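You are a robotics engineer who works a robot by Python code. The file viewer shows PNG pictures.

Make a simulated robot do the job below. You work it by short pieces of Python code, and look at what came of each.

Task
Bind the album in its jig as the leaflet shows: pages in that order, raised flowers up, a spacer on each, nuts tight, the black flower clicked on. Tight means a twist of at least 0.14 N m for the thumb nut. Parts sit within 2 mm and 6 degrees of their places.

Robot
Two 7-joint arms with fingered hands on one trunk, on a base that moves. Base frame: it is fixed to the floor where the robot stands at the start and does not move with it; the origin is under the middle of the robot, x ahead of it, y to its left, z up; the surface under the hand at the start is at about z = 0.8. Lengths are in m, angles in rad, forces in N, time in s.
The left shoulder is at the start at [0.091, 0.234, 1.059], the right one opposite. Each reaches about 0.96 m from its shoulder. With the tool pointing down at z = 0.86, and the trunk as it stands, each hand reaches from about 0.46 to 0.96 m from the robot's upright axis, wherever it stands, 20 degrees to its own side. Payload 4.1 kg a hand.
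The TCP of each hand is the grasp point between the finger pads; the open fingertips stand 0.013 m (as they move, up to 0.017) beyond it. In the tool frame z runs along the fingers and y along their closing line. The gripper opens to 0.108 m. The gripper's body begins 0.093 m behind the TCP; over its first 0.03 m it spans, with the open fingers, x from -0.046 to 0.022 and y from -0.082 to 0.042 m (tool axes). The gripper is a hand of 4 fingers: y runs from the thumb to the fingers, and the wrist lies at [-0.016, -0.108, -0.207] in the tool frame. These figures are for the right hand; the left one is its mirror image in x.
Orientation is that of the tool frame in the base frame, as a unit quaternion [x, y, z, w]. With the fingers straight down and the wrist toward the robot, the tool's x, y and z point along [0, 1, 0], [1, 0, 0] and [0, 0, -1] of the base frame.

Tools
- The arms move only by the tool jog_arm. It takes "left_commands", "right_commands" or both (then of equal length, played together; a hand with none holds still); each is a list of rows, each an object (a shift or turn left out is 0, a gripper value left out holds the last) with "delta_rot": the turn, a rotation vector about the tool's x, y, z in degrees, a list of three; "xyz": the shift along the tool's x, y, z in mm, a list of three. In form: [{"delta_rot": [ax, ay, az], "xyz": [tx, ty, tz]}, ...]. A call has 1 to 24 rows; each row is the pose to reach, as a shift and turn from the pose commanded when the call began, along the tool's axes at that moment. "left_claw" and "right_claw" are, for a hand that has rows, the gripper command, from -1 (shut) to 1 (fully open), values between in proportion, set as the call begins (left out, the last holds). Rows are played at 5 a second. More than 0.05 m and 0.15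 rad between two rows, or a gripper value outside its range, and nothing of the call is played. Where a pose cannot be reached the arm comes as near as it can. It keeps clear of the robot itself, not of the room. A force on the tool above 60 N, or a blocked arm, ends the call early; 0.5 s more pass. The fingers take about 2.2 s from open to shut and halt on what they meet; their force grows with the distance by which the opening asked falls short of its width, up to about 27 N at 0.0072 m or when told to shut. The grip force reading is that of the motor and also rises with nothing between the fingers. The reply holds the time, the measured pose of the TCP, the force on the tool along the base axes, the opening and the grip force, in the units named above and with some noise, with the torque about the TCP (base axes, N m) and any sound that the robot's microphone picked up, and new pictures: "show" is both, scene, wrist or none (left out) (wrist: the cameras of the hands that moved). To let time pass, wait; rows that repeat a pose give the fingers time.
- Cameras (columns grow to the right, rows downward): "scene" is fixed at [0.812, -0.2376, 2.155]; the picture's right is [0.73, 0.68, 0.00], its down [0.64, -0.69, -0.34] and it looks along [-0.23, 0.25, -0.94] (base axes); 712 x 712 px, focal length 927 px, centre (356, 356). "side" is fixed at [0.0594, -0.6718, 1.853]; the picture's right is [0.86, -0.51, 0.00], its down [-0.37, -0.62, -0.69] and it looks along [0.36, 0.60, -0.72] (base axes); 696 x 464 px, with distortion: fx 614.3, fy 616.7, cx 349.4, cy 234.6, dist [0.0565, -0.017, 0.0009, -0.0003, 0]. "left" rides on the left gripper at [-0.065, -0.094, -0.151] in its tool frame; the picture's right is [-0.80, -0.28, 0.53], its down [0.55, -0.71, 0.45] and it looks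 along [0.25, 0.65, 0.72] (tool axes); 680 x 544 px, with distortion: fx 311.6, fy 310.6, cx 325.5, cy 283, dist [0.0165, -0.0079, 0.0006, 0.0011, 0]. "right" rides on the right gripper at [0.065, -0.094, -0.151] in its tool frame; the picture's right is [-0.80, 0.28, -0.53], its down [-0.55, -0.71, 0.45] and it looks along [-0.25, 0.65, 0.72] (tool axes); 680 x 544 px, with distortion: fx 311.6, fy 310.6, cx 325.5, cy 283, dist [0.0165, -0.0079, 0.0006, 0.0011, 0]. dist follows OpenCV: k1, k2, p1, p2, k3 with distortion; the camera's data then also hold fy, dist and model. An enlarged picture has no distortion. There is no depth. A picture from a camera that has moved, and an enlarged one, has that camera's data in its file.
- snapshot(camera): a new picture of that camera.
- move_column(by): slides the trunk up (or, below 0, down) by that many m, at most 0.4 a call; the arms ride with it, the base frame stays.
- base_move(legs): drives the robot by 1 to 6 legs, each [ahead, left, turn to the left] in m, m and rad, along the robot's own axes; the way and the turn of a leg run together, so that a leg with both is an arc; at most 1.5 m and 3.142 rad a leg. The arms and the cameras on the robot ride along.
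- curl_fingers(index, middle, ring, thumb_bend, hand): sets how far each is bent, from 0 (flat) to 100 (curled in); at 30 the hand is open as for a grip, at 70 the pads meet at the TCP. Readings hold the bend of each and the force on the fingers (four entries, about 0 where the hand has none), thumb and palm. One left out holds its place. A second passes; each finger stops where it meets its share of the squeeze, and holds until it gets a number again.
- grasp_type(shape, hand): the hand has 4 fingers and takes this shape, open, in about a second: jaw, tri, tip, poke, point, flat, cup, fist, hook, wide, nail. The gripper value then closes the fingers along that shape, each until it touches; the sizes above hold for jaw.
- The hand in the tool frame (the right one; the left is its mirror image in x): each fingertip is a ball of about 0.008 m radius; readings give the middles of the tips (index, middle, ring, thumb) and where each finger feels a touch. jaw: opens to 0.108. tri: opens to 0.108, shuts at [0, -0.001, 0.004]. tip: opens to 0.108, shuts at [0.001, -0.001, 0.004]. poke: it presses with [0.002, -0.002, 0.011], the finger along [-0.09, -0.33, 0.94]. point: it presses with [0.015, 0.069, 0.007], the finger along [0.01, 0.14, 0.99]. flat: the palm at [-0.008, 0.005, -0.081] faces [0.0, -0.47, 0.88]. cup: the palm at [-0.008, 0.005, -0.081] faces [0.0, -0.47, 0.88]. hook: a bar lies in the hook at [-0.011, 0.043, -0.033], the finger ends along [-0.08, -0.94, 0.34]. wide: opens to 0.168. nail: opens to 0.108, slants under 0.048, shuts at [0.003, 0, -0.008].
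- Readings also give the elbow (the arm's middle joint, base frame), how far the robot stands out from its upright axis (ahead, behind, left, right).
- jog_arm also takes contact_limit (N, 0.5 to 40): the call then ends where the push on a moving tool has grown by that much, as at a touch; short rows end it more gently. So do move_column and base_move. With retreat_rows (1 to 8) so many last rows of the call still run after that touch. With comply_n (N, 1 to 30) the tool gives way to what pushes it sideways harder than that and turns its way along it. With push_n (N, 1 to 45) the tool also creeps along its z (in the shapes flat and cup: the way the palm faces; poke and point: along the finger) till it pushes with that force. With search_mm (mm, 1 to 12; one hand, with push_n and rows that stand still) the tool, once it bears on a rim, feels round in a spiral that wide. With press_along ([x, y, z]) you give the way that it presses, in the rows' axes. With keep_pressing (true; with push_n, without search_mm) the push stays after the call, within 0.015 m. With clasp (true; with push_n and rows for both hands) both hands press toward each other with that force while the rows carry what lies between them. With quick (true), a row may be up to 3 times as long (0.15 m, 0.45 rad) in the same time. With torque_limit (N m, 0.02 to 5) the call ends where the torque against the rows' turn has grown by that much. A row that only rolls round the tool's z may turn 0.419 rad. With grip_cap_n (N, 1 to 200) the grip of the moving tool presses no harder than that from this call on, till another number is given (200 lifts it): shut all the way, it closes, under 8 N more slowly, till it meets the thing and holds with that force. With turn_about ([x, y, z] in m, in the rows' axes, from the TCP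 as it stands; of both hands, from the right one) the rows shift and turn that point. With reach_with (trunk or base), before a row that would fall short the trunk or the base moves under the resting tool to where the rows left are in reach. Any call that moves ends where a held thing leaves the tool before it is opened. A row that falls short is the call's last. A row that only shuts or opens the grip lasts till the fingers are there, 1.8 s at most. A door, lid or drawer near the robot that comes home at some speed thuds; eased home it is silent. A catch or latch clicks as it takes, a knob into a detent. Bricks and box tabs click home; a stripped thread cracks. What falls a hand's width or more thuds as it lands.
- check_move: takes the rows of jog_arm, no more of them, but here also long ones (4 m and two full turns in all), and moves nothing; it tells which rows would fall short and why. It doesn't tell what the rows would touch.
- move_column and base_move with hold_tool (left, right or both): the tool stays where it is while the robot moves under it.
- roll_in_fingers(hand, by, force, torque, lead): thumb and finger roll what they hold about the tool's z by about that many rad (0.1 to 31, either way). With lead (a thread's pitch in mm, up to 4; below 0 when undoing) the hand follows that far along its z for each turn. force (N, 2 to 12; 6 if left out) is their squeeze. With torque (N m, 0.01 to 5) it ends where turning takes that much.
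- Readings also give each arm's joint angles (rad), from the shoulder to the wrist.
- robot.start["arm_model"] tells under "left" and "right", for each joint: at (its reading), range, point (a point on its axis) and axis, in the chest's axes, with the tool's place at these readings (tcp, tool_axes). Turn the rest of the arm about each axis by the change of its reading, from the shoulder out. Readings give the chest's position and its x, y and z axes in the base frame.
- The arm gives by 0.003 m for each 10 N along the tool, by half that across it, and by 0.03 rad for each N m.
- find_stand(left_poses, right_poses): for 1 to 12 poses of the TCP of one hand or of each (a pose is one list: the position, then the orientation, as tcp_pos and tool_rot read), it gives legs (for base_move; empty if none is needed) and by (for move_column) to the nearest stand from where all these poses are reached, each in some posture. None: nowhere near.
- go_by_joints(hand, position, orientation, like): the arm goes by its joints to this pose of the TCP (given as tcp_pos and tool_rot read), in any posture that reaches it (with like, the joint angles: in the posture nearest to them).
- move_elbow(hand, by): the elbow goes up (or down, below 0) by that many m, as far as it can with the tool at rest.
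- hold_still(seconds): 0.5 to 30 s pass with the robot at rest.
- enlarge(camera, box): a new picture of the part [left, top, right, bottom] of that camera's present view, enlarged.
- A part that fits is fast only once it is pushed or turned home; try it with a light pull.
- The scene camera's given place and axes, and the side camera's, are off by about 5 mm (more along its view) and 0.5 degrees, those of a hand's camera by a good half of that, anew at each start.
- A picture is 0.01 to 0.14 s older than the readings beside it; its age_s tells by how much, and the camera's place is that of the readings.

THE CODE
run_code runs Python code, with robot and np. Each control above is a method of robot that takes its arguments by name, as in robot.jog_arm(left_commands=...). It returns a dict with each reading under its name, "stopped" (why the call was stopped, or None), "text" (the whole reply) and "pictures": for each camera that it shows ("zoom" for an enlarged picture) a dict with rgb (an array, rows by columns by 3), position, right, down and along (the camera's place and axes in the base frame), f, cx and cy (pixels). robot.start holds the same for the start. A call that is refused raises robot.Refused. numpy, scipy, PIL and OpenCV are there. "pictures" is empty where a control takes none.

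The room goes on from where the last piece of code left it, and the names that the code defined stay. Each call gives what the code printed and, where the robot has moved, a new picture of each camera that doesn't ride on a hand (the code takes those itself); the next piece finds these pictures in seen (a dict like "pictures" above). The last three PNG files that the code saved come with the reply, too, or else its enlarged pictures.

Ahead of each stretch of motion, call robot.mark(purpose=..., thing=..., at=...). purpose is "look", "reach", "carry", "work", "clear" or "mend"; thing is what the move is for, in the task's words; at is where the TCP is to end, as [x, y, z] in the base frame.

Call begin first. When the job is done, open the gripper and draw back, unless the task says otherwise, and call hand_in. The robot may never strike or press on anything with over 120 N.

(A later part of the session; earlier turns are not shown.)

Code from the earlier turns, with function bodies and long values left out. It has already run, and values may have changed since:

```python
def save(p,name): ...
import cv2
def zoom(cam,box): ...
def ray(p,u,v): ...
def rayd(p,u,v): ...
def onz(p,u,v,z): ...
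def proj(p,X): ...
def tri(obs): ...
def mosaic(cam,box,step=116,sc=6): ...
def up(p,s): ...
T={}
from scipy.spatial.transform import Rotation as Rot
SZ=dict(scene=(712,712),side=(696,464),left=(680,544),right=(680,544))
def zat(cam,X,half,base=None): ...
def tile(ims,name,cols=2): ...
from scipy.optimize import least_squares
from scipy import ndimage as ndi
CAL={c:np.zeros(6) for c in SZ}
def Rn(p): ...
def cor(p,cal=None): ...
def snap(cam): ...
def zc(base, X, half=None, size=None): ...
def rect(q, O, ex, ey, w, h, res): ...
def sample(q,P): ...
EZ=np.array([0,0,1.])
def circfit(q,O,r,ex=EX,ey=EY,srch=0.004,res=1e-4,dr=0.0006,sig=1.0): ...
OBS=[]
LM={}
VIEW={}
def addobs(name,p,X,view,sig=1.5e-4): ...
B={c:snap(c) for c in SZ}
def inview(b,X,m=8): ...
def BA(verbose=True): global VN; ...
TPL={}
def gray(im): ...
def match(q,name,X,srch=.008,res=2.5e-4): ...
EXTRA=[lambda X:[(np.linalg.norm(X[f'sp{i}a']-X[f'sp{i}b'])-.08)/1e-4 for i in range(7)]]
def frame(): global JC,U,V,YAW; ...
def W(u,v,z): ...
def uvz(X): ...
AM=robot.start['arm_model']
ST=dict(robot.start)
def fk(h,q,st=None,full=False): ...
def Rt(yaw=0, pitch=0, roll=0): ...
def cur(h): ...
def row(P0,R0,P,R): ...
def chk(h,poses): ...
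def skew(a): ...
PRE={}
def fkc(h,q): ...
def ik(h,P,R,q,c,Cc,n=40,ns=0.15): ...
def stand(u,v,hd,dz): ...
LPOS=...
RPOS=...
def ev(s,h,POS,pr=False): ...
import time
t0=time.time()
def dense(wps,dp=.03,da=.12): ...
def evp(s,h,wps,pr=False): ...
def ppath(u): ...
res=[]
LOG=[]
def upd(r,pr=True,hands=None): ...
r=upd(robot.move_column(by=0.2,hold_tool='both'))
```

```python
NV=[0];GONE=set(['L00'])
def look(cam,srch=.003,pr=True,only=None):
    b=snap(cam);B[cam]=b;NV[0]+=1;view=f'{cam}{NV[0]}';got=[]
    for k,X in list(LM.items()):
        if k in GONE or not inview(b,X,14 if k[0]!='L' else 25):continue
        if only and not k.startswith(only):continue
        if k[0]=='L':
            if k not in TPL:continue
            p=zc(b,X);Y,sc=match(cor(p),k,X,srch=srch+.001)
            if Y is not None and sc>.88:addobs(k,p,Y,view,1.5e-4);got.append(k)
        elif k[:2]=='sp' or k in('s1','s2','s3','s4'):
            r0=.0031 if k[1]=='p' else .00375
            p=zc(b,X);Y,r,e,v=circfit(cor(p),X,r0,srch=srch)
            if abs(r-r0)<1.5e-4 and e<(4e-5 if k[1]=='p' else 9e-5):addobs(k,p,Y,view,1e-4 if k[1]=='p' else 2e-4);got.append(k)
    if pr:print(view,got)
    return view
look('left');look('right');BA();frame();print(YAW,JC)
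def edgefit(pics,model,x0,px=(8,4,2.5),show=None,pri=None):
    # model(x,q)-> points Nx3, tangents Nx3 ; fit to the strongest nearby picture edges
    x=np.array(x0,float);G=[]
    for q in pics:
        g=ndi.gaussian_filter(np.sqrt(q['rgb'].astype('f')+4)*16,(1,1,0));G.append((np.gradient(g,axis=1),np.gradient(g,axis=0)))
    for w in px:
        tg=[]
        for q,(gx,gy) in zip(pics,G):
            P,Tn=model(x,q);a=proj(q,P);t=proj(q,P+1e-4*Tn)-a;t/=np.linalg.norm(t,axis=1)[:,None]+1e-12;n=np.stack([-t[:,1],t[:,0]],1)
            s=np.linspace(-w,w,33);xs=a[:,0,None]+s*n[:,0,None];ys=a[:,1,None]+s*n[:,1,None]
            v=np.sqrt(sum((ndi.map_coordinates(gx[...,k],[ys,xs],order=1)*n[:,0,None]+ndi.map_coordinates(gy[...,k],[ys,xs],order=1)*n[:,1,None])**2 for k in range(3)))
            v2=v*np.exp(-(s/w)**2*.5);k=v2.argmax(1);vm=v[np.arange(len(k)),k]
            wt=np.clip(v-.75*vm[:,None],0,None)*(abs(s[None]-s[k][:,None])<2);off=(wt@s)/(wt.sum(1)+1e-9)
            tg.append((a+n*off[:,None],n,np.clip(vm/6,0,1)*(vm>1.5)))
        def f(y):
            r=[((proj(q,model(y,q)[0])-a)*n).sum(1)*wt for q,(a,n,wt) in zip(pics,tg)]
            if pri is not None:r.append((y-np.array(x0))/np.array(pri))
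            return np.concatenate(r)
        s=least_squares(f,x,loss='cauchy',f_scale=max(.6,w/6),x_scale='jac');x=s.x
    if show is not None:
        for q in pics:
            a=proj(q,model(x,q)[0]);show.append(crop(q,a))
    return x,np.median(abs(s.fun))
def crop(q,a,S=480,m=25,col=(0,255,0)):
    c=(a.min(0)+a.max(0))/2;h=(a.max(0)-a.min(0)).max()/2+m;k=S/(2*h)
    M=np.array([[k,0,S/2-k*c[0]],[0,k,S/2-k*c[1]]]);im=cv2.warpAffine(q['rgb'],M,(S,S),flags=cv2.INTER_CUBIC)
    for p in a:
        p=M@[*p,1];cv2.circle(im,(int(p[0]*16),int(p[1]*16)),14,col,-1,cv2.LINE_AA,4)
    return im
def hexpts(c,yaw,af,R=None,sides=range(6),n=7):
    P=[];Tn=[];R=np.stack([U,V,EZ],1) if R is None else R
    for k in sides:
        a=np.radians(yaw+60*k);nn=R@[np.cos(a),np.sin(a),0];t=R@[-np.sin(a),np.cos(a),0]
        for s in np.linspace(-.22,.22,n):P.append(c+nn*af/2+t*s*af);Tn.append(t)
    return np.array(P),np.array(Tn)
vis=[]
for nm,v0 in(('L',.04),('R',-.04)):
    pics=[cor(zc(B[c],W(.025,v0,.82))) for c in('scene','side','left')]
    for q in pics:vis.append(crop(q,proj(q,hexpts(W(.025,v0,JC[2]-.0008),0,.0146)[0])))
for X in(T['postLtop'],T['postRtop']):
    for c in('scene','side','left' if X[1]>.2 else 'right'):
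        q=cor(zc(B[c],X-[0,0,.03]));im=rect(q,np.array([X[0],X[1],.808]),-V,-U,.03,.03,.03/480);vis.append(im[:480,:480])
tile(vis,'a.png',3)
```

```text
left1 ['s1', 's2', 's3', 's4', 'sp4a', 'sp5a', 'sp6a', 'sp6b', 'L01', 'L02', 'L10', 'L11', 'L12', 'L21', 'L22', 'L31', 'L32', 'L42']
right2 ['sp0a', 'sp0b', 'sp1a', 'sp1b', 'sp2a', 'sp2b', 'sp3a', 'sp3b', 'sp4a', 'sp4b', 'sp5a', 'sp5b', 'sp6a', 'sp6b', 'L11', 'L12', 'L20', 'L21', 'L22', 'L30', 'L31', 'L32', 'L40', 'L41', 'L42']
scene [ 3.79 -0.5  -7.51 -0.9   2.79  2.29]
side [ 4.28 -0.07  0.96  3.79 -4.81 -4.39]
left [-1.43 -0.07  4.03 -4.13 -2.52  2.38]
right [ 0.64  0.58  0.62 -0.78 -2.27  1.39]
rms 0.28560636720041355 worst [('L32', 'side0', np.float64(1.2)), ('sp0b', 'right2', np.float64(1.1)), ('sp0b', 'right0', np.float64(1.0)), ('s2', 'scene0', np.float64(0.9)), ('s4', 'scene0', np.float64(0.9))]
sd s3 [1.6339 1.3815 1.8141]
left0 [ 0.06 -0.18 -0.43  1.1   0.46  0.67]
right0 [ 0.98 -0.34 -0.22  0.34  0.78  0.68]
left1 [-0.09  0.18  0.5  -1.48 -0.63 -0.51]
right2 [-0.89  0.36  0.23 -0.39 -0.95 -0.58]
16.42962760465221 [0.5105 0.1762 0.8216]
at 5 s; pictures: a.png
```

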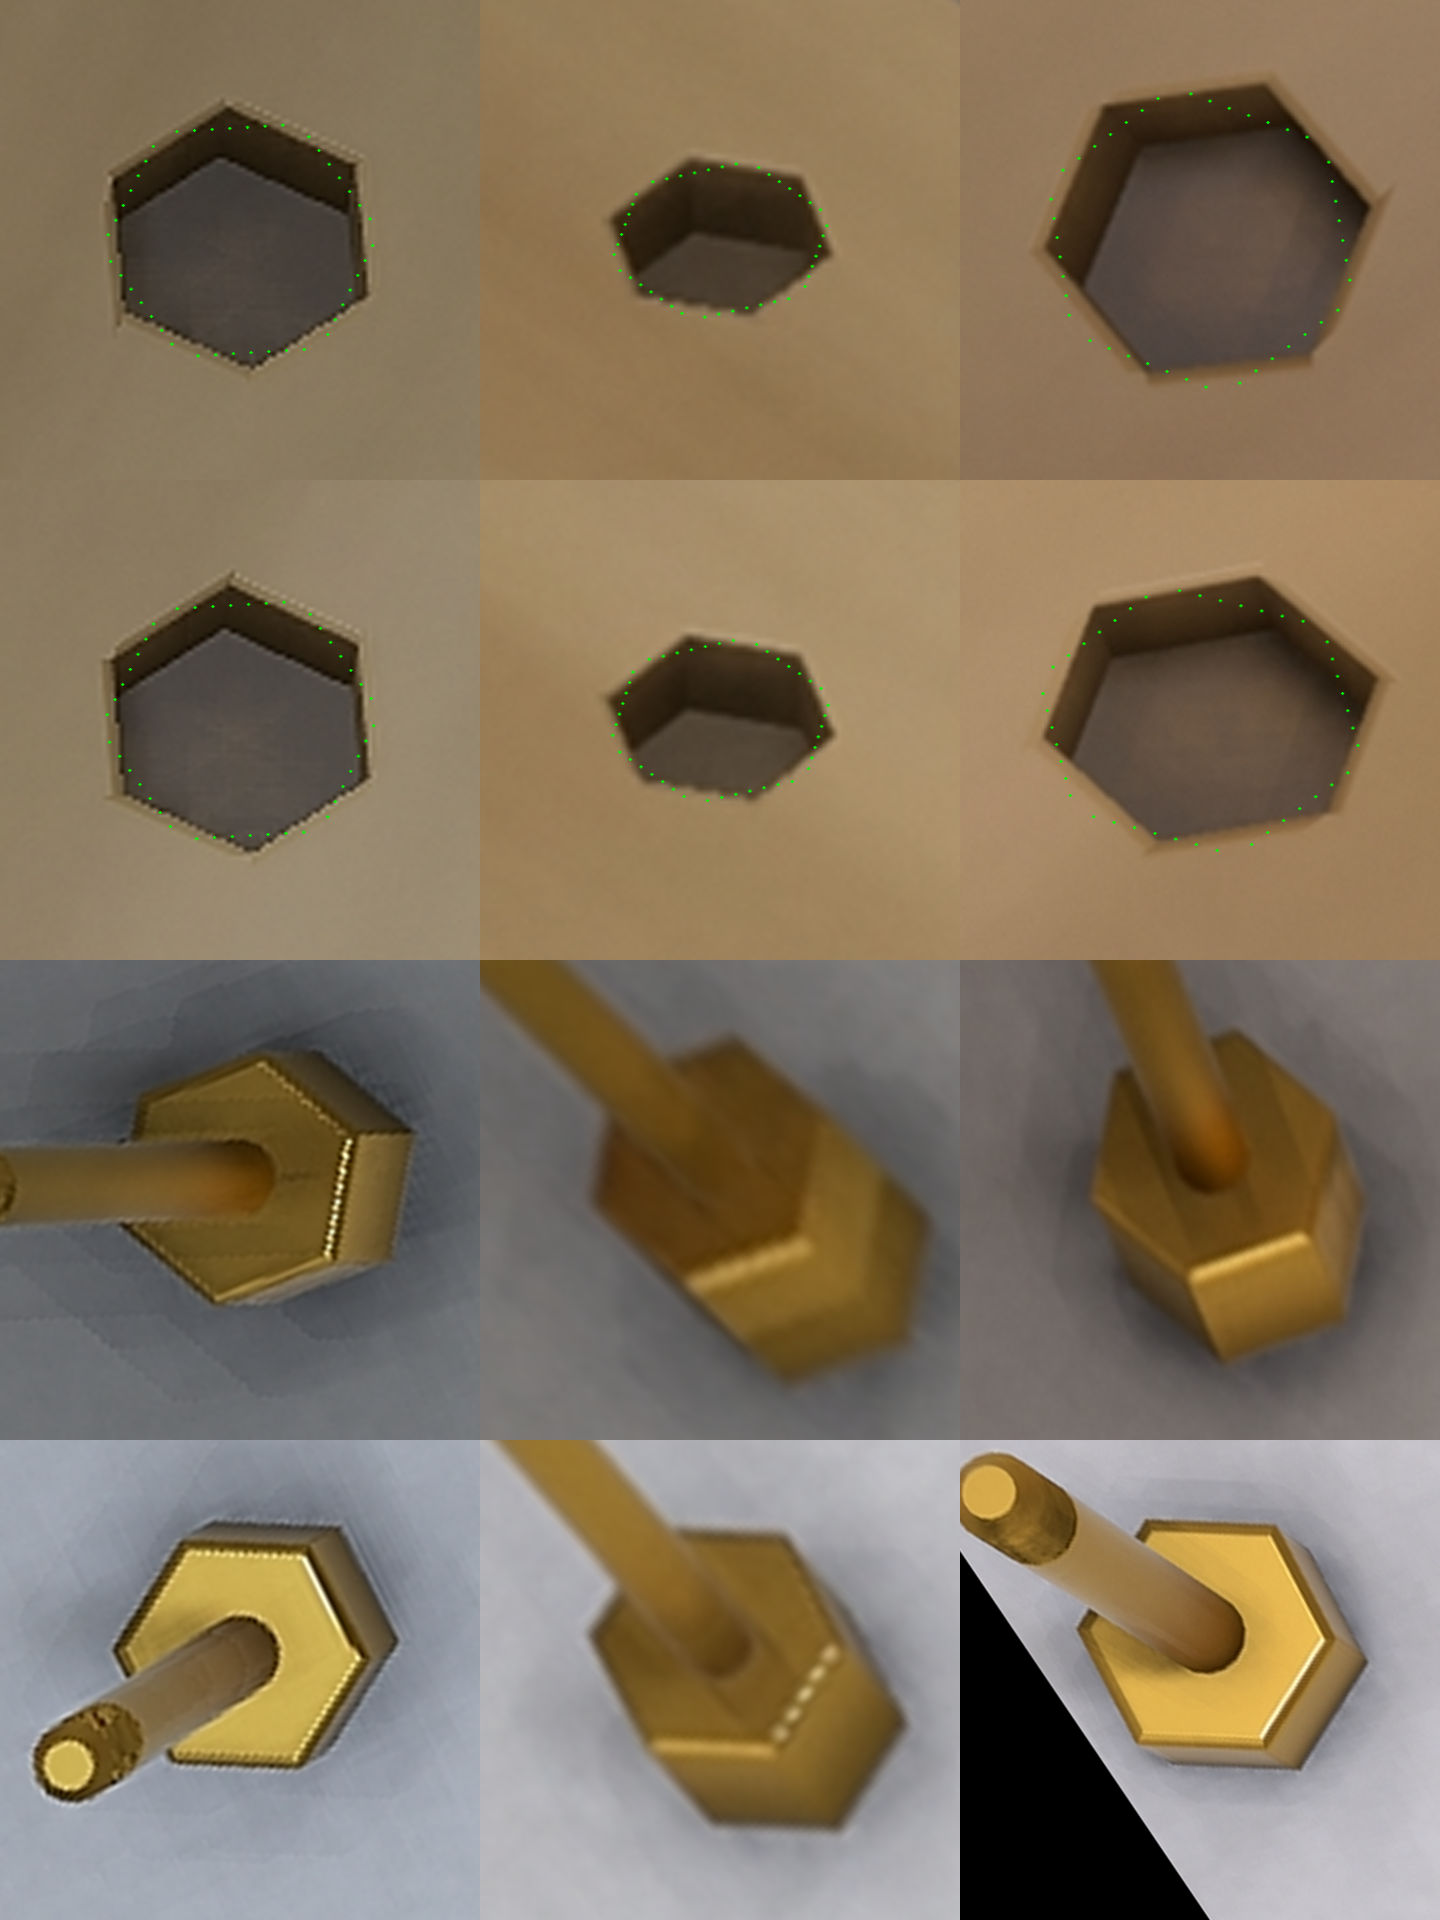

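```python
import inspect
VSIG={'left0':4,'right0':4}
def BA(verbose=True):
    global VN
    names=[n for n in LM if sum(o[0]==n for o in OBS)>=2];cams=list(SZ)
    views=[v for v in VIEW if VIEW[v][0] in('left','right')]
    ob=[o for o in OBS if o[0] in names]
    ni={n:i for i,n in enumerate(names)}
    oi=np.array([ni[o[0]] for o in ob]);xy=np.array([o[2] for o in ob]);sg=np.array([o[3] for o in ob])*.6
    P=np.array([VIEW[o[1]][1] for o in ob]);R=np.array([VIEW[o[1]][2] for o in ob])
    ci=np.array([cams.index(VIEW[o[1]][0]) for o in ob]);vi=np.array([views.index(o[1]) if o[1] in views else len(views) for o in ob])
    pri=np.array([[.004,.004,.008,.006,.006,.006]]*2+[[.002,.002,.003,.004,.004,.004]]*2)
    vs=np.array([VSIG.get(v,1) for v in views])[:,None]*np.array([3e-4]*3+[1e-3]*3)
    groups=[[ni[n] for n in names if n in g] for g in (['s1','s2','s3','s4'],[f'sp{i}{s}' for i in range(7) for s in 'ab'])]
    def un(x):return x[:24].reshape(4,6),x[24:24+6*len(views)].reshape(-1,6),x[24+6*len(views):].reshape(-1,3)
    def f(x):
        c,v,X=un(x);cc=c[ci]+np.vstack([v,np.zeros(6)])[vi]
        d=np.einsum('nji,nj->ni',R,X[oi]-P)-cc[:,:3];d=Rot.from_rotvec(cc[:,3:]).inv().apply(d)
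        r=[((d[:,:2]/d[:,2:]-xy)/sg[:,None]).ravel(),(c/pri).ravel(),(v/vs).ravel()]
        for g in groups:r.append((X[g,2]-X[g,2].mean())/1e-4)
        for ex in EXTRA:r.append(np.atleast_1d(ex({n:X[i] for n,i in ni.items()})))
        return np.concatenate(r)
    x0=np.concatenate([np.array([CAL[c] for c in cams]).ravel(),np.array([VN.get(v,np.zeros(6)) for v in views]).ravel(),np.array([LM[n] for n in names]).ravel()])
    s=least_squares(f,x0,x_scale=1e-3,loss='soft_l1',f_scale=2.,max_nfev=25)
    c,v,X=un(s.x)
    for i,k in enumerate(cams):CAL[k]=c[i]
    for n in names:LM[n]=X[ni[n]]
    VN=dict(zip(views,v));frame()
    cov=np.linalg.inv(s.jac.T@s.jac);sd=np.sqrt(np.diag(cov))
    r=s.fun[:2*len(ob)].reshape(-1,2)
    if verbose:
        for k in cams:print(k,np.round(CAL[k]*1e3,2))
        print('rms',round(r.std(),2),'worst',[(ob[i][0],ob[i][1],float(round(np.linalg.norm(r[i]),1))) for i in np.argsort(-np.linalg.norm(r,axis=1))[:4]])
        print('sd s3',un(sd)[2][ni['s3']]*1e3,'JC',JC,'yaw',YAW)
        for k in views[-4:]:print(k,np.round(VN[k]*1e3,2))
BA()
def lastview(cam):return [v for v in VIEW if VIEW[v][0]==cam][-1]
def corv(p):
    # with this view's own pose correction (use right after look + BA)
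    return cor(p,CAL[p['cam']]+(VN.get(lastview(p['cam']),0) if p['cam'] in('left','right') else 0))
def postmodel(x,q,top=.034,HH=.008):
    c=W(*(x[:3]*1e-3));R=np.stack([U,V,EZ],1)@Rot.from_euler('xy',x[4:6],degrees=True).as_matrix();ax=R[:,2]
    P=[];Tn=[];d=q['position']-c;d/=np.linalg.norm(d)
    if 'vis' not in q:q['vis']=[(R@[np.cos(np.radians(x[3]+60*k)),np.sin(np.radians(x[3]+60*k)),0])@d>0 for k in range(6)]
    s=np.cross(ax,d);s/=np.linalg.norm(s)
    for k in range(6):
        p,t=hexpts(c+ax*(0.0003 if q['vis'][k] else HH-.0003),x[3],.0139,R,[k]);P+=list(p);Tn+=list(t)
    for z in np.linspace(HH+.008,top,8):
        for sg in(-1,1):P.append(c+ax*z+s*sg*.0025);Tn.append(ax)
    return np.array(P),np.array(Tn)
vis=[];POST={}
for nm,X,y0,cams in(('L',T['postLtop'],20,('scene','side','left')),('R',T['postRtop'],-2,('scene','side','right'))):
    pics=[corv(zc(B[c],X-[0,0,.03])) for c in cams]
    u,v,_=uvz(X+[.001,.0005,0])
    x,e=edgefit(pics,postmodel,[u*1e3,v*1e3,800.5,y0,0,0],px=(14,8,4,2.5),show=vis,pri=[5,5,5,20,.05,.05]);print(nm,x,e);POST[nm]=x
for nm,v0 in(('L',40),('R',-40)):
    pics=[corv(zc(B[c],W(.025,v0*1e-3,.82))) for c in('scene','side','left')]
    x,e=edgefit(pics,lambda x,q:hexpts(W(*(x[:3]*1e-3)),x[3],x[4]*1e-3),[25,v0,JC[2]*1e3-1,30,14.6],px=(5,3,2),show=vis);print(x,e)
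tile([cv2.resize(v,(360,360),interpolation=cv2.INTER_AREA) for v in vis],'a.png',3)
```

```text
scene [ 2.14 -1.36 -8.82 -1.43  3.19  3.82]
side [ 2.48 -0.29 -0.82  3.52 -3.48 -3.56]
left [-1.46  0.01  3.27 -3.88 -1.79  2.41]
right [ 0.26  2.07 -0.66 -0.83 -1.15  2.06]
rms 0.4 worst [('L32', 'side0', 2.2), ('s2', 'scene0', 1.4), ('s3', 'scene0', 1.4), ('s4', 'scene0', 1.4)]
sd s3 [1.6902 1.473  1.788 ] JC [0.51   0.1753 0.8225] yaw 16.342497751116962
left0 [ 0.43 -0.52 -1.13  2.34  0.38  1.3 ]
right0 [ 2.55 -1.83 -0.26 -1.87  0.42 -0.05]
left1 [-0.06  0.03  0.09 -0.36 -0.13  0.06]
right2 [-0.11  0.14  0.01  0.06 -0.1   0.13]
L [154.4059 143.3332 802.206   19.5796  -0.0009  -0.0013] 0.30798330742994595
R [ -36.076  -151.0094  802.0789   -3.1174   -0.0095    0.0046] 0.3988578934826486
[ 24.9339  39.9981 822.007   30.0444  14.8752] 0.19944960798057035
[ 24.9633 -40.0079 821.8927  30.159   14.8447] 0.14597326130941463
at 5 s; pictures: a.png
```

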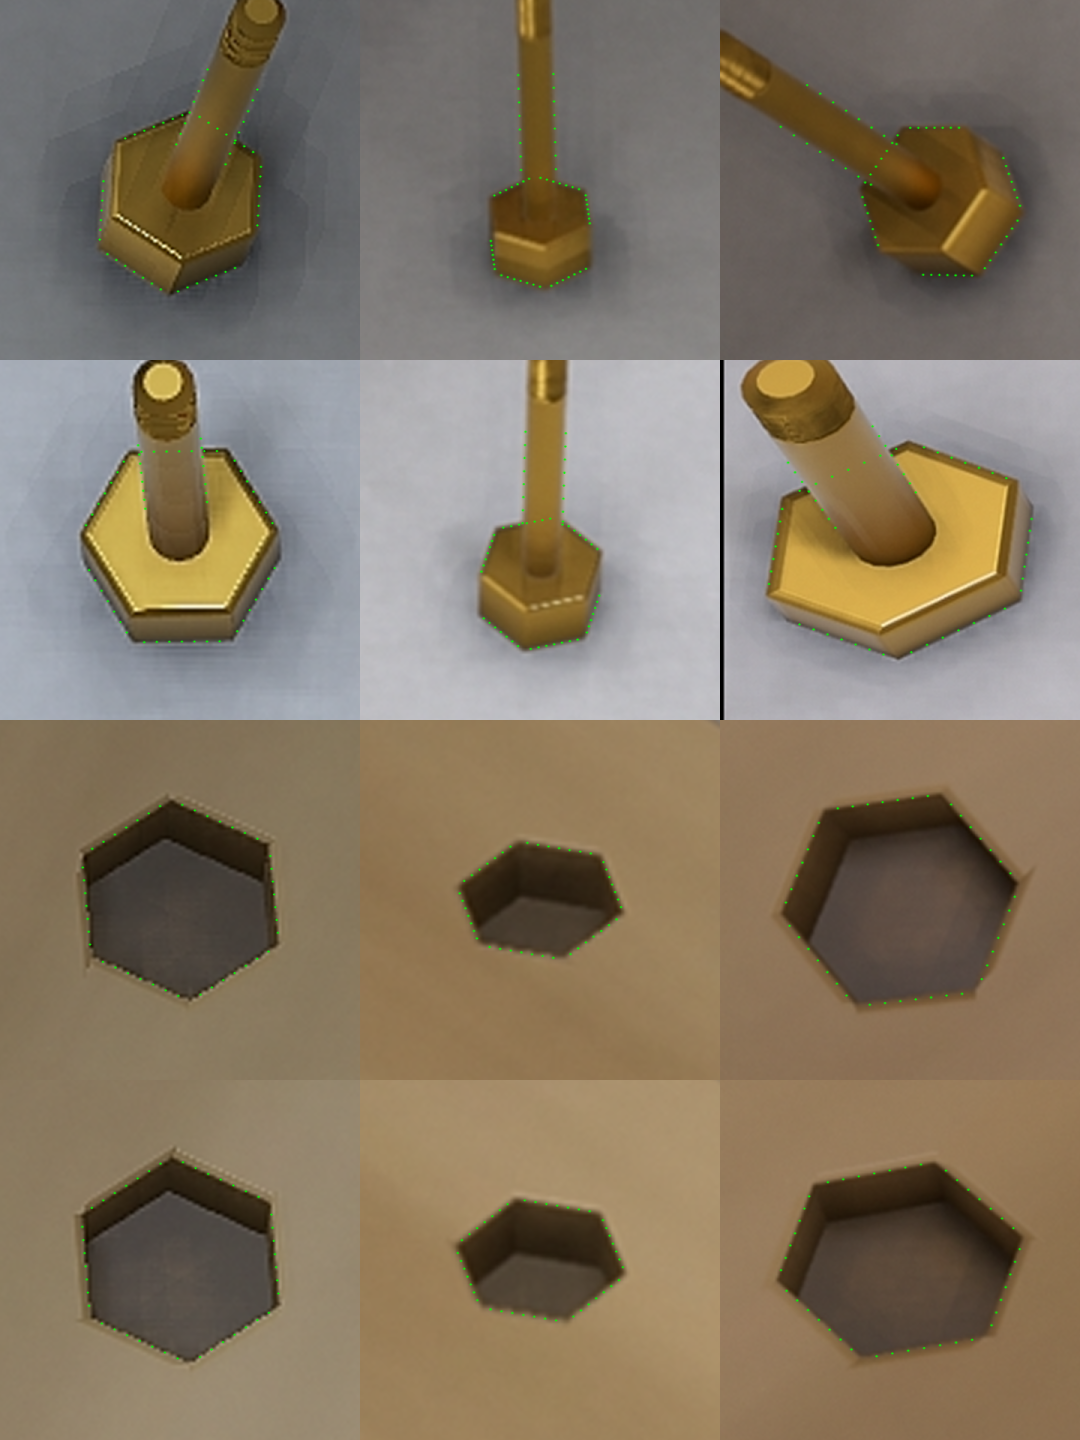

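```python
def W(u,v,z):return np.array([JC[0],JC[1],JC[2]-.8206])+u*U+v*V+z*EZ
def uvz(X):
    d=np.asarray(X)-[JC[0],JC[1],JC[2]-.8206];return np.stack([d@U,d@V,d@EZ],-1)
def curve(wps,blend):
    # dense 6-d curve with rounded corners; rotation as rotvec from the first pose
    R0=wps[0][1];X=np.array([np.r_[P,Rot.from_matrix(R0.T@R).as_rotvec()] for P,R in wps])
    L=lambda d:max(np.linalg.norm(d[:3]),.3*np.linalg.norm(d[3:]),1e-9)
    pts=[X[0]]
    for i in range(1,len(X)-1):
        b=blend[i-1] if np.ndim(blend) else blend
        a=X[i]+(X[i-1]-X[i])*min(.5,b/L(X[i-1]-X[i]));c=X[i]+(X[i+1]-X[i])*min(.5,b/L(X[i+1]-X[i]))
        for t in np.linspace(0,1,21):pts.append((1-t)**2*a+2*t*(1-t)*X[i]+t*t*c)
    pts.append(X[-1]);pts=np.array(pts);s=np.r_[0,np.cumsum([L(d) for d in np.diff(pts,axis=0)])]
    def at(si):
        x=np.array([np.interp(si,s,pts[:,k]) for k in range(6)]);return x[:3],R0@Rot.from_rotvec(x[3:]).as_matrix()
    return at,s[-1]
def steps(Ls,v,v0,v1,acc):
    n=1
    while True:
        k=np.arange(n);st=np.minimum(v,np.minimum(v0+acc*k,v1+acc*k[::-1]))
        if st.sum()>=Ls-1e-9:return np.cumsum(st)/st.sum()
        n+=1
def plan(left=None,right=None,v=.04,v0=.012,v1=.008,acc=.01,blend=.03,start=None):
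    cs={h:curve([start[h] if start else cur(h)]+w,blend) for h,w in(('left',left),('right',right)) if w}
    fr=steps(max(c[1] for c in cs.values()),v,v0,v1,acc)
    return {h:[at(f*Ls) for f in fr] for h,(at,Ls) in cs.items()}
def claw(gap):return float(np.clip(gap/.108*2-1,-1,1))
def play(PL,hold=0,pr=True,**kw):
    n=len(next(iter(PL.values())));PL={h:p+[p[-1]]*hold for h,p in PL.items()};n+=hold
    base={h:cur(h) for h in PL};nch=(n+23)//24;per=(n+nch-1)//nch
    for i in range(0,n,per):
        a={h+'_commands':[row(*base[h],*x) for x in PL[h][i:i+per]] for h in PL}
        r=robot.jog_arm(**a,**kw);upd(r,pr and (i+per>=n or r['stopped']),list(PL))
        if r['stopped']:break
        base={h:PL[h][min(i+per,n)-1] for h in PL}
    return r
def go(left=None,right=None,v=.04,v0=.012,v1=.008,acc=.01,blend=.03,hold=0,check=True,**kw):
    PL=plan(left,right,v,v0,v1,acc,blend)
    if check:
        n=len(next(iter(PL.values())));idx=np.unique(np.linspace(0,n-1,min(n,24)).round().astype(int))
        c=robot.check_move(**{h+'_commands':[row(*cur(h),*PL[h][i]) for i in idx] for h in PL})
        if 'every row is in reach' not in c['text']:print(c['text']);raise RuntimeError('unreachable')
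    return play(PL,hold,**kw)
def still(h,n=1,**kw):
    hs=[h] if isinstance(h,str) else h
    return upd(robot.jog_arm(**{k+'_commands':[dict(xyz=[0,0,0])]*n for k in hs},**kw),True,hs)
for nm in POST:POST[nm][2]=800
pL=POST['L'][:2]*1e-3;pR=POST['R'][:2]*1e-3
robot.mark(purpose='reach',thing='the two posts',at=W(*pL,.868).tolist())
upd(robot.grasp_type(shape='tip',hand='left'),False);upd(robot.grasp_type(shape='tip',hand='right'),False)
print(ST['left_fingertips'],ST['right_fingertips'])
r=go(left=[(W(pL[0]-.02,pL[1]-.01,.95),Rt(-8)),(W(*pL,.868),Rt(-8))],right=[(W(pR[0],pR[1]-.02,.94),Rt(-8)),(W(*pR,.868),Rt(-8))],left_claw=claw(.024),right_claw=claw(.024),blend=.06)
print(ST['left_fingertips'],ST['right_fingertips'],ST['chest position'])
look('left');look('right');BA()
tile([B['left']['rgb'],B['right']['rgb']],'a.png')
```

```text
[[-0.0006, 0.0611, 0.0022], [0.0103, -0.0035, -0.0506], [0.0272, -0.0082, -0.0595], [0.0066, -0.0618, 0.0015]] [[0.0007, 0.0571, 0.005], [-0.0094, -0.0034, -0.0469], [-0.0272, -0.0081, -0.0565], [-0.0069, -0.0613, 0.0018]]
t 10.8 stopped: None {"left joints allow a turn about the tool's z of": [1.571, -2.094], "right joints allow a turn about the tool's z of": [5.76, -0.873]}
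  left [0.1534 0.143  0.8667] ypr [-7.91 -0.07  0.09] F [ 0.3 -0.8 -0.2] M [ 0.02  0.01 -0.03] gap 0.0214 grip 0.2 ff [0.0, 0.0, 0.0, 0.1, 0.0, 0.1] q [ 0.83  0.85 -1.    1.58  0.63 -1.04  0.99]
  right [-0.0383 -0.1511  0.8685] ypr [-7.83 -0.07  0.09] F [ 0.   0.1 -0.5] M [-0.02 -0.04 -0.03] gap 0.0241 grip 0.0 ff [0.0, 0.0, 0.0, 0.1, 0.0, 0.0] q [ 1.02  0.63 -1.09  1.79 -2.57  1.44 -1.86]
[[-0.0007, 0.0185, 0.0046], [0.0103, -0.0035, -0.0506], [0.0272, -0.0082, -0.0595], [0.0006, -0.0203, 0.0033]] [[0.0, 0.0185, 0.0039], [-0.0088, -0.0038, -0.0508], [-0.0269, -0.0079, -0.0603], [-0.0004, -0.0198, 0.0028]] [-0.0792, -0.0242, 1.243]
left3 ['s2']
right4 ['s3', 's4', 'sp0a', 'sp0b', 'sp1a', 'sp1b', 'sp2b', 'L12', 'L21', 'L22', 'L30', 'L31', 'L40', 'L41']
scene [ 2.93 -1.87 -8.33 -1.34  2.22  1.72]
side [ 3.68 -0.02 -0.86  3.38 -5.15 -5.13]
left [-1.25  1.07  2.98 -5.26 -2.81  1.03]
right [ 1.1   1.77 -0.51 -0.96 -1.96  0.16]
rms 0.42 worst [('L32', 'side0', 2.2), ('sp0a', 'right2', 1.5), ('s4', 'scene0', 1.5), ('s3', 'scene0', 1.4)]
sd s3 [1.6114 1.4468 1.7817] JC [0.5089 0.1755 0.822 ] yaw 16.474535950759538
left1 [ 0.05 -0.    0.04 -0.38  0.03 -0.18]
right2 [-1.27  0.38 -0.13  0.55 -0.83 -0.01]
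left3 [-0.11  0.06  0.05 -0.04 -0.23  0.18]
right4 [ 0.9  -0.21  0.15 -0.56  0.68  0.03]
at 11 s; pictures: scene, side, a.png
```

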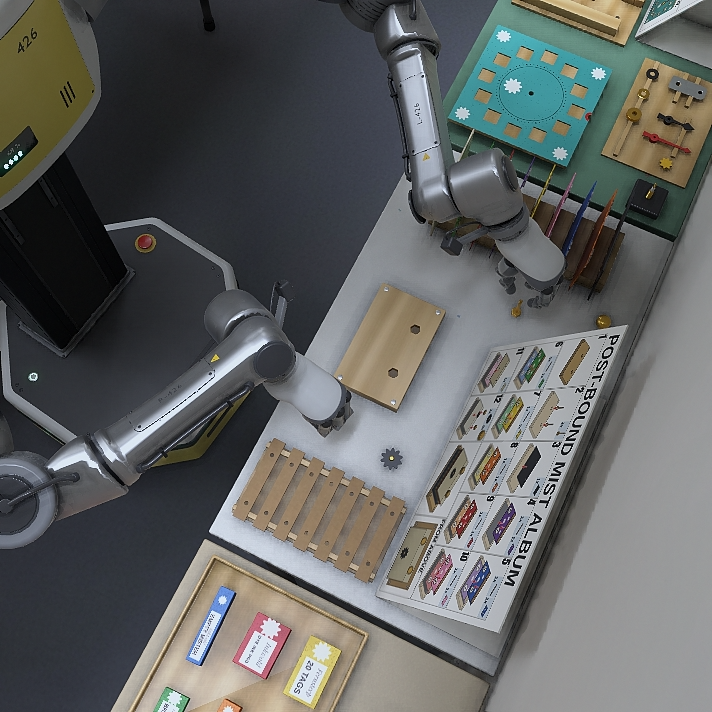

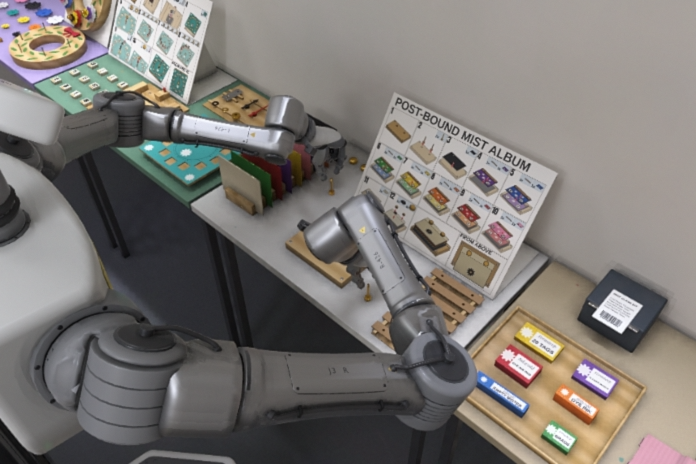

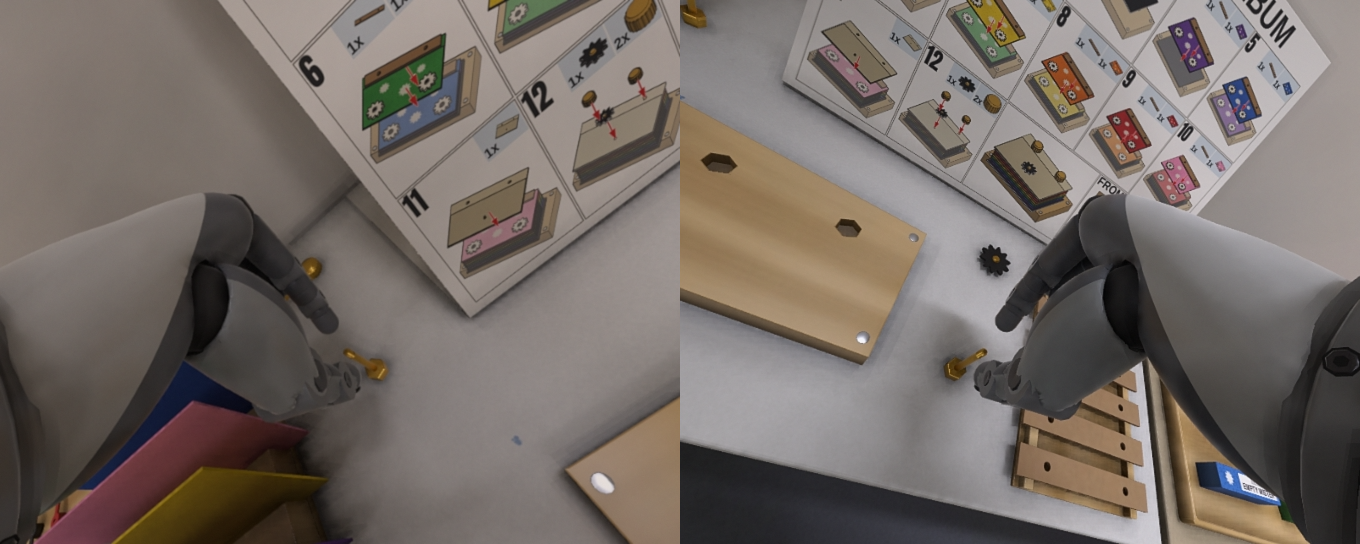

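```python
for v,st in(('left0',robot.start),('left1',LOG[1]),('left3',ST),('right0',robot.start),('right2',LOG[1]),('right4',ST)):
    h=VIEW[v][0];Rr=Rot.from_quat(st[h+'_tool_rot']).as_matrix()
    P,R=fk(h,st[h+'_joint angles'],st)
    print(v,VIEW[v][2].T@(np.array(st[h+'_tcp_pos'])-VIEW[v][1])*1e3,Rot.from_matrix(Rr.T@VIEW[v][2]).as_rotvec(),'fk-read',(P-st[h+'_tcp_pos'])*1e3)
for l in LOG:print(l['t'],l['robot x, y, heading'],l['chest position'],l['right_tcp_pos'],l['left_tcp_pos'])
def balls(q,h):
    P,R=cur(h);out=[]
    for i in(0,3):
        c=P+R@ST[h+'_fingertips'][i];d=c-q['position'];d/=np.linalg.norm(d);a=np.cross(d,EZ);a/=np.linalg.norm(a);b=np.cross(d,a)
        out+=[c+.008*(np.cos(t)*a+np.sin(t)*b) for t in np.linspace(0,6.283,30)]
    return np.array(out)
vis=[]
for h,cams in(('left',('scene','side','left')),('right',('side','right'))):
    for c in cams:
        q=cor(zc(B[c],cur(h)[0]-[0,0,.015],half=None if c in('scene','side') else 70));nm=h[0].upper();x=POST[nm].copy()
        vis.append(crop(q,proj(q,np.vstack([balls(q,h),postmodel(x,q,top=.049)[0]])),S=560))
tile(vis,'a.png',3)
```

```text
left0 [  3.7072  36.9074 185.8012] [-0.5968 -0.8416 -2.4658] fk-read [-3.6365  1.9099  4.0264]
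left1 [  1.6827  37.9078 185.5771] [-0.5965 -0.8414 -2.4652] fk-read [-3.7377 -1.532   0.804 ]
left3 [  3.2828  36.9864 187.4968] [-0.5953 -0.8399 -2.4663] fk-read [-2.6919 -0.9702  3.6245]
right0 [ -1.9714  37.86   184.8225] [-0.5986  0.8423  2.4664] fk-read [-3.861   1.0704  3.9191]
right2 [ -3.6787  38.5725 185.4363] [-0.6005  0.8362  2.4693] fk-read [-5.0019 -1.2763  2.0915]
right4 [ -1.5111  38.8818 185.4289] [-0.6008  0.8387  2.4679] fk-read [-0.9802 -1.581   2.7146]
1.8 [-0.0806, -0.0251, 0.148] [-0.0801, -0.0255, 1.0427] [0.581, -0.1588, 1.0614] [0.4746, 0.2526, 1.0489]
5.4 [-0.0805, -0.0251, 0.148] [-0.081, -0.0254, 1.2412] [0.5804, -0.1594, 1.0603] [0.4743, 0.2521, 1.0489]
6.3 [-0.0805, -0.0251, 0.148] [-0.0812, -0.0254, 1.2413] [0.5805, -0.1592, 1.061] [0.4748, 0.252, 1.0494]
7.3 [-0.0805, -0.0251, 0.148] [-0.0812, -0.0254, 1.2413] [0.5804, -0.1592, 1.0611] [0.4749, 0.252, 1.0495]
10.8 [-0.0805, -0.0251, 0.148] [-0.0792, -0.0242, 1.243] [0.5158, 0.0195, 0.8704] [0.617, 0.3556, 0.8686]
at 11 s; pictures: a.png
```

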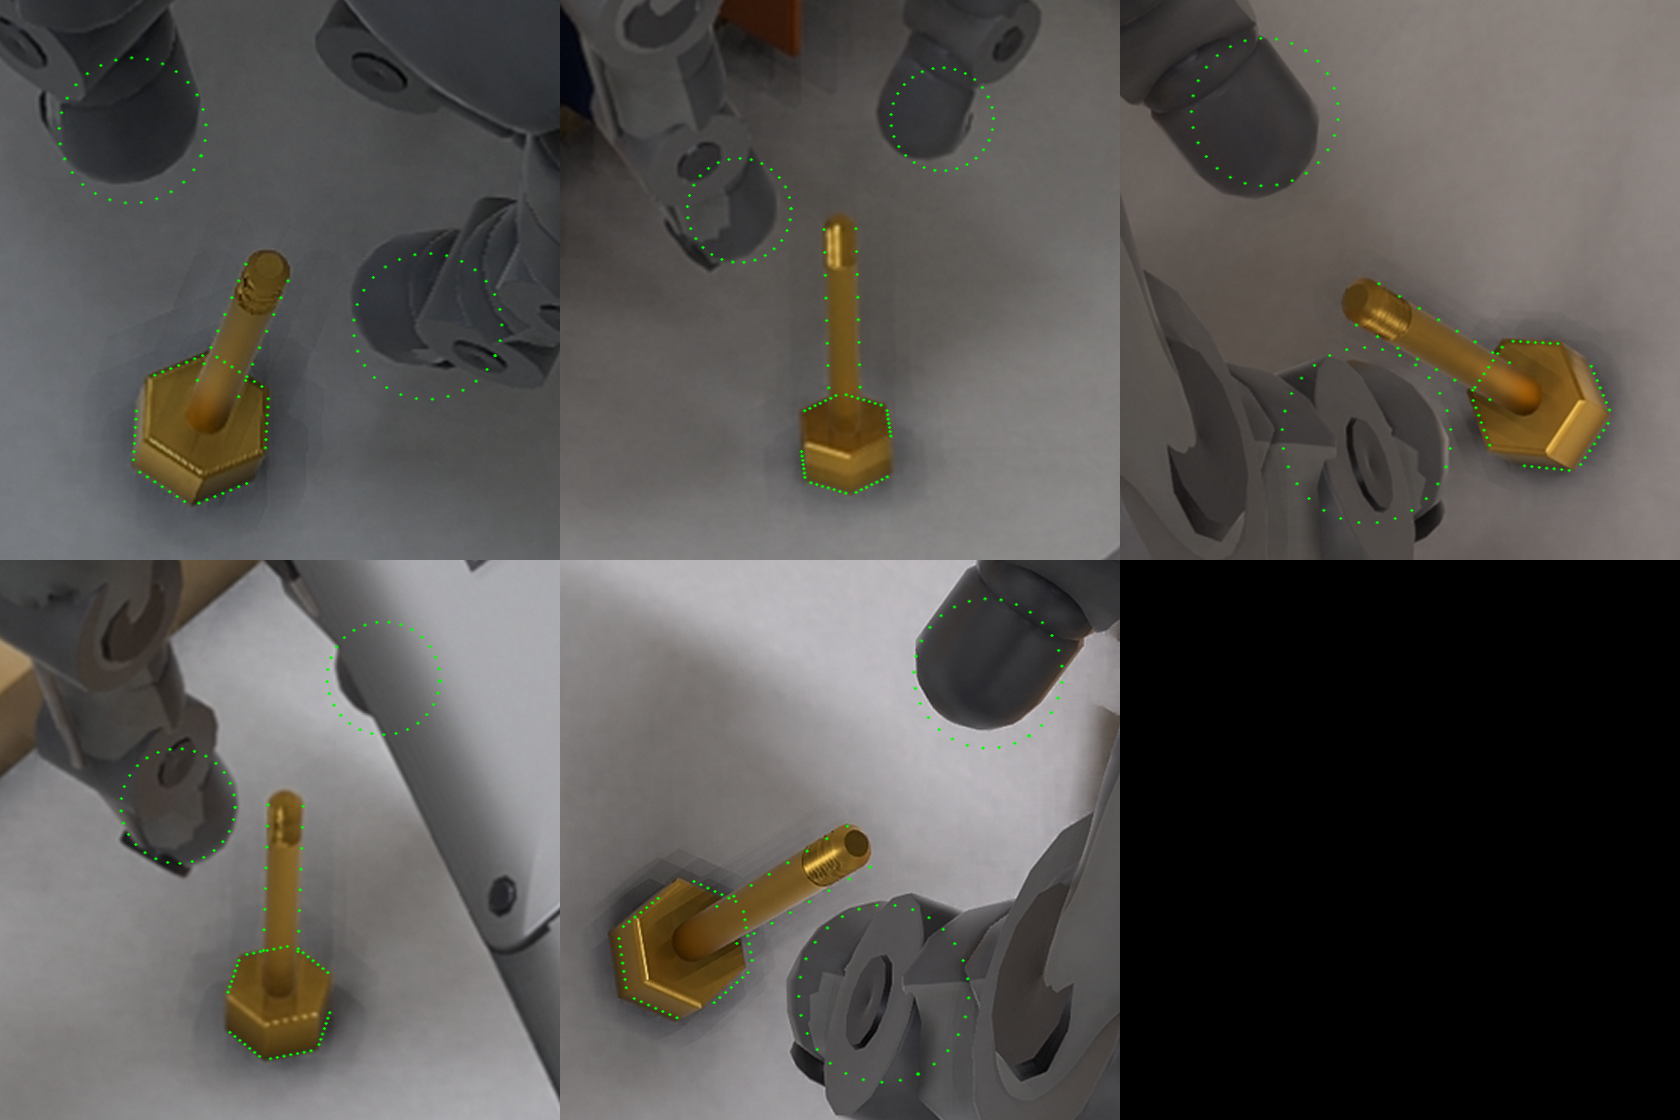

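```python
def ballfit(q,c,dirn,r0=7.2,span=85,show=None,free=True):
    d=c-q['position'];d/=np.linalg.norm(d);a=dirn-d*(dirn@d);a/=np.linalg.norm(a);b=np.cross(d,a)
    ts=np.radians(np.linspace(-span,span,25))
    def m(x,q):
        return c+1e-3*(x[0]*a+x[1]*b)+x[2]*1e-3*(np.cos(ts)[:,None]*a+np.sin(ts)[:,None]*b),-np.sin(ts)[:,None]*a+np.cos(ts)[:,None]*b
    k=q['f']/np.linalg.norm(c-q['position'])*1e-3
    x,e=edgefit([q],m,[0,0,r0],px=(3*k,2*k,1*k,.6*k),show=show,pri=[10,10,1 if free else .01])
    return c+1e-3*(x[0]*a+x[1]*b),x,e/k
vis=[];TIPM=[]
for h,cams in(('left',('scene','side','left')),('right',('side','right'))):
    P,R=cur(h)
    for c in cams:
        for i,dn in((0,[0,-.4,.9]),(3,[0,.5,.85])):
            if (h,c,i)==('right','side',0):continue
            X=P+R@ST[h+'_fingertips'][i];p=zc(B[c],X);Y,x,e=ballfit(cor(p),X,R@dn,show=vis);print(h,c,i,x,round(e,2),uvz(Y)*1e3-uvz(X)*1e3);TIPM.append((h,c,i,p,X,Y))
tile([cv2.resize(v,(320,320),interpolation=cv2.INTER_AREA) for v in vis],'a.png',5)
```

```text
left scene 0 [0.1932 3.116  7.145 ] 0.04 [-2.1656  2.0268  0.974 ]
left scene 3 [-2.6205 -0.1408  8.2242] 0.04 [-1.9175  1.5882  0.8294]
left side 0 [0.024  2.9767 7.2731] 0.03 [-1.4853  2.4564  0.7884]
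left side 3 [-2.7651  1.9452  8.7998] 0.13 [-2.0137  2.6493  0.5965]
left left 0 [0.3603 2.4459 7.338 ] 0.02 [-0.7274  2.3595  0.1262]
left left 3 [-2.8091  0.1863  9.118 ] 0.1 [-0.843   2.6488  0.4462]
right side 3 [-0.4351  0.0799  8.7206] 0.05 [-0.1431  0.3982  0.1289]
right right 0 [-0.6415  1.2174  7.3325] 0.04 [1.0286 0.8873 0.2194]
right right 3 [-1.6859 -0.1405 10.0014] 0.12 [-0.9262 -1.3862  0.2872]
at 11 s; pictures: a.png
```

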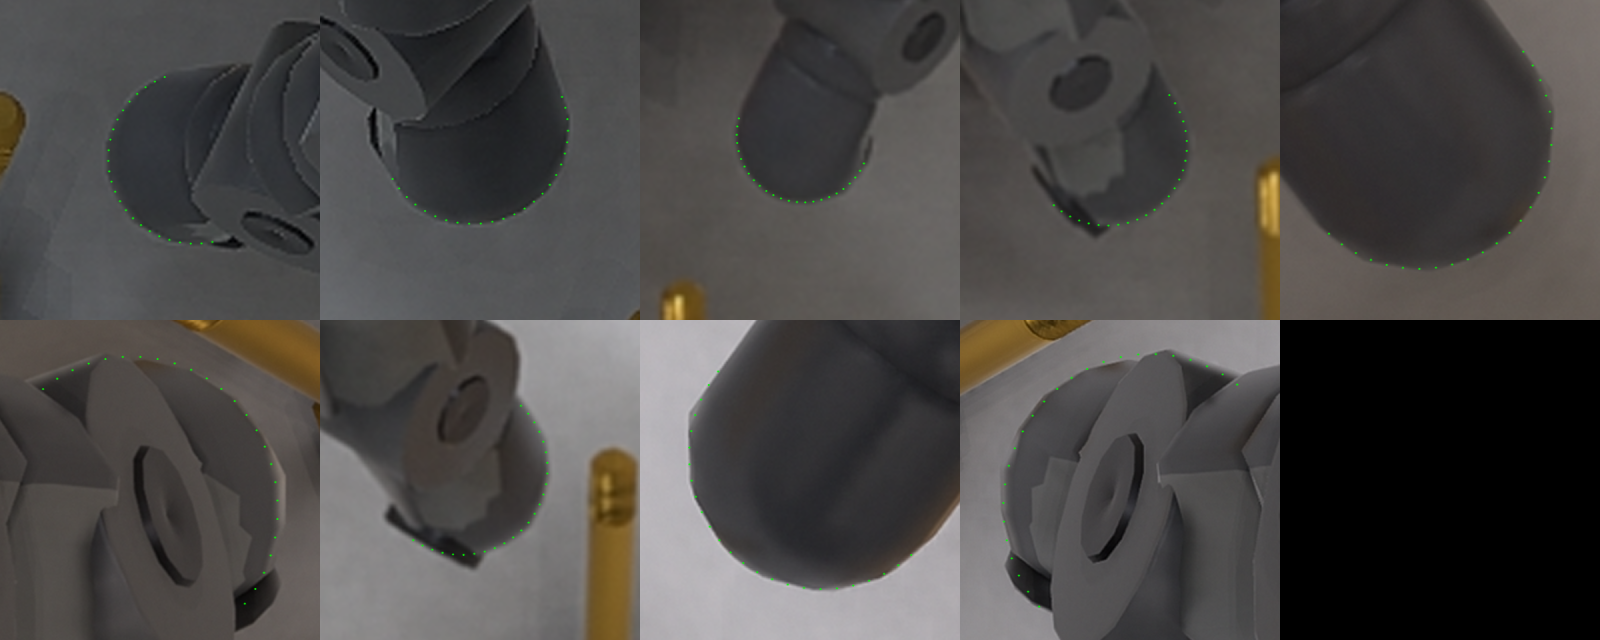

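```python
VST={'left0':robot.start,'left1':LOG[2],'left3':dict(ST),'right0':robot.start,'right2':LOG[2],'right4':dict(ST)}
MT={'left':np.array([-.065,-.094,-.151]),'right':np.array([.065,-.094,-.151])};MR_={}
for h in MT:MR_[h]=Rot.from_matrix(np.array([Rot.from_quat(s[h+'_tool_rot']).as_matrix().T@VIEW[v][2] for v,s in VST.items() if v.startswith(h)])).mean().as_matrix()
VOLD=dict(VIEW)
def nominal(h,st):
    R=Rot.from_quat(st[h+'_tool_rot']).as_matrix();return np.array(st[h+'_tcp_pos'])+R@MT[h],R@MR_[h]
def fixp(p):
    if p['cam'] in MT:
        p['given']=(p['position'].copy(),Rn(p));P,R=nominal(p['cam'],ST);p['position']=P;p['right'],p['down'],p['along']=R.T
    return p
TIPOBS=[]
def addtip(h,view,p,Xtool,Y,sig):
    q=cor(p);d=Rn(q).T@(Y-q['position'])
    TIPOBS.append((view,MR_[h].T@(np.array(Xtool)-MT[h]),p['cam'],d[:2]/d[2],sig/np.linalg.norm(d)))
for h,c,i,p,X,Y in TIPM:
    if c==h and i==3:continue
    addtip(h,lastview(h),p,ST[h+'_fingertips'][i],Y,3e-4 if i==0 else 5e-4)
for v,s in VST.items():VIEW[v]=(VIEW[v][0],*nominal(VIEW[v][0],s))
VSIG={};VS0=np.array([7e-4]*3+[1.2e-3]*3)
def BA(verbose=True):
    global VN
    cnt={}
    for o in OBS:cnt[o[0]]=cnt.get(o[0],0)+1
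    names=[n for n in LM if cnt.get(n,0)>=2];cams=list(SZ)
    views=[v for v in VIEW if VIEW[v][0] in MT]
    ob=[o for o in OBS if o[0] in names]
    ni={n:i for i,n in enumerate(names)}
    oi=np.array([ni[o[0]] for o in ob]);xy=np.array([o[2] for o in ob]);sg=np.array([o[3] for o in ob])*.6
    P=np.array([VIEW[o[1]][1] for o in ob]);R=np.array([VIEW[o[1]][2] for o in ob])
    ci=np.array([cams.index(VIEW[o[1]][0]) for o in ob]);vi=np.array([views.index(o[1]) if o[1] in views else len(views) for o in ob])
    pri=np.array([[.004,.004,.008,.006,.006,.006]]*2+[[.002,.002,.003,.004,.004,.004]]*2)
    vs=np.array([VSIG.get(v,1) for v in views])[:,None]*VS0
    groups=[[ni[n] for n in names if n in g] for g in (['s1','s2','s3','s4'],[f'sp{i}{s}' for i in range(7) for s in 'ab'])]
    def un(x):return x[:24].reshape(4,6),x[24:24+6*len(views)].reshape(-1,6),x[24+6*len(views):].reshape(-1,3)
    def f(x):
        c,v,X=un(x);cc=c[ci]+np.vstack([v,np.zeros(6)])[vi]
        d=np.einsum('nji,nj->ni',R,X[oi]-P)-cc[:,:3];d=Rot.from_rotvec(cc[:,3:]).inv().apply(d)
        r=[((d[:,:2]/d[:,2:]-xy)/sg[:,None]).ravel(),(c/pri).ravel(),(v/vs).ravel()]
        for g in groups:r.append((X[g,2]-X[g,2].mean())/1e-4)
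        for ex in EXTRA:r.append(np.atleast_1d(ex({n:X[i] for n,i in ni.items()})))
        for view,Xc,cam,m,s_ in TIPOBS:
            k=c[cams.index(cam)]
            if cam in MT:d=Xc-k[:3]
            else:
                w=v[views.index(view)];Xw=VIEW[view][1]+VIEW[view][2]@(w[:3]+Xc+np.cross(w[3:],Xc));d=VIEW[cam+'0'][2].T@(Xw-VIEW[cam+'0'][1])-k[:3]
            d=d-np.cross(k[3:],d)+.5*np.cross(k[3:],np.cross(k[3:],d));r.append((d[:2]/d[2]-m)/s_)
        return np.concatenate(r)
    x0=np.concatenate([np.array([CAL[c] for c in cams]).ravel(),np.array([VN.get(v,np.zeros(6)) for v in views]).ravel(),np.array([LM[n] for n in names]).ravel()])
    s=least_squares(f,x0,x_scale=1e-3,loss='soft_l1',f_scale=2.,max_nfev=25)
    c,v,X=un(s.x)
    for i,k in enumerate(cams):CAL[k]=c[i]
    for n in names:LM[n]=X[ni[n]]
    VN=dict(zip(views,v));frame()
    r=s.fun[:2*len(ob)].reshape(-1,2)
    if verbose:
        for k in cams:print(k,np.round(CAL[k]*1e3,2))
        print('cost',round(s.cost,1),'rms',round(r.std(),2),'worst',[(ob[i][0],ob[i][1],float(round(np.linalg.norm(r[i]),1))) for i in np.argsort(-np.linalg.norm(r,axis=1))[:4]],'tips',np.round(s.fun[-2*len(TIPOBS):][-14:],1))
        print('JC',JC,'yaw',YAW)
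        for k in views[-8:]:print(k,'true-read uvz mm',np.round(tcperr(k)*1e3,2),'rot mrad',np.round(np.stack([U,V,EZ])@VIEW[k][2]@VN[k][3:]*1e3,1))
def tcperr(view):
    h=VIEW[view][0];w=VN[view];Xc=MR_[h].T@(-MT[h]);return np.stack([U,V,EZ])@VIEW[view][2]@(w[:3]+np.cross(w[3:],Xc))
BA()
for v in VST:print(v,'given-nominal',np.round(np.stack([U,V,EZ])@(VOLD[v][1]-VIEW[v][1])*1e3,2),np.round(np.stack([U,V,EZ])@Rot.from_matrix(VOLD[v][2]@VIEW[v][2].T).as_rotvec()*1e3,1))
```

```text
scene [ 1.65 -0.77 -7.33 -1.43  3.58  5.19]
side [ 1.21  0.63  0.31  3.36 -2.47 -2.5 ]
left [-1.4   0.45  3.76 -1.83 -1.37  4.04]
right [ 0.86  0.28  1.07 -3.07 -0.26  2.78]
cost 41.5 rms 0.4 worst [('L32', 'side0', 2.1), ('s4', 'scene0', 1.6), ('s3', 'scene0', 1.5), ('s2', 'scene0', 1.4)] tips [ 0.1  0.1 -0.2 -0.8 -0.   0.4  1.1 -0.2 -0.2 -0.2  0.7 -2.3 -0.6  1.2]
JC [0.5101 0.1752 0.8209] yaw 16.260016445702394
left0 true-read uvz mm [0.12 0.31 0.84] rot mrad [-0.2 -0.7 -0.9]
right0 true-read uvz mm [ 0.33 -0.62  0.79] rot mrad [ 0.1 -1.1  1.1]
left1 true-read uvz mm [ 0.04 -0.17 -1.43] rot mrad [0.5 1.  0.9]
right2 true-read uvz mm [-0.93 -0.13 -0.86] rot mrad [ 0.5  0.6 -0.7]
left3 true-read uvz mm [-0.51  0.51  0.21] rot mrad [0.2 0.1 0.2]
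right4 true-read uvz mm [ 0.92 -0.03  0.34] rot mrad [-0.9  0.1 -0.7]
left0 given-nominal [0.66 1.56 0.96] [ 0.  -0.6  0.3]
left1 given-nominal [-0.04 -0.21 -0.32] [ 0.2 -0.4 -0.3]
left3 given-nominal [-0.6   1.1   2.18] [-0.3  1.   0. ]
right0 given-nominal [ 0.99 -0.08 -0.37] [ 0.4 -2.3  1.6]
right2 given-nominal [ 2.17 -0.61  0.88] [-0.2  2.  -1.3]
right4 given-nominal [1.84 1.47 0.38] [-0.6  0.2 -0.3]
at 11 s; pictures: none, as the robot has not moved
```

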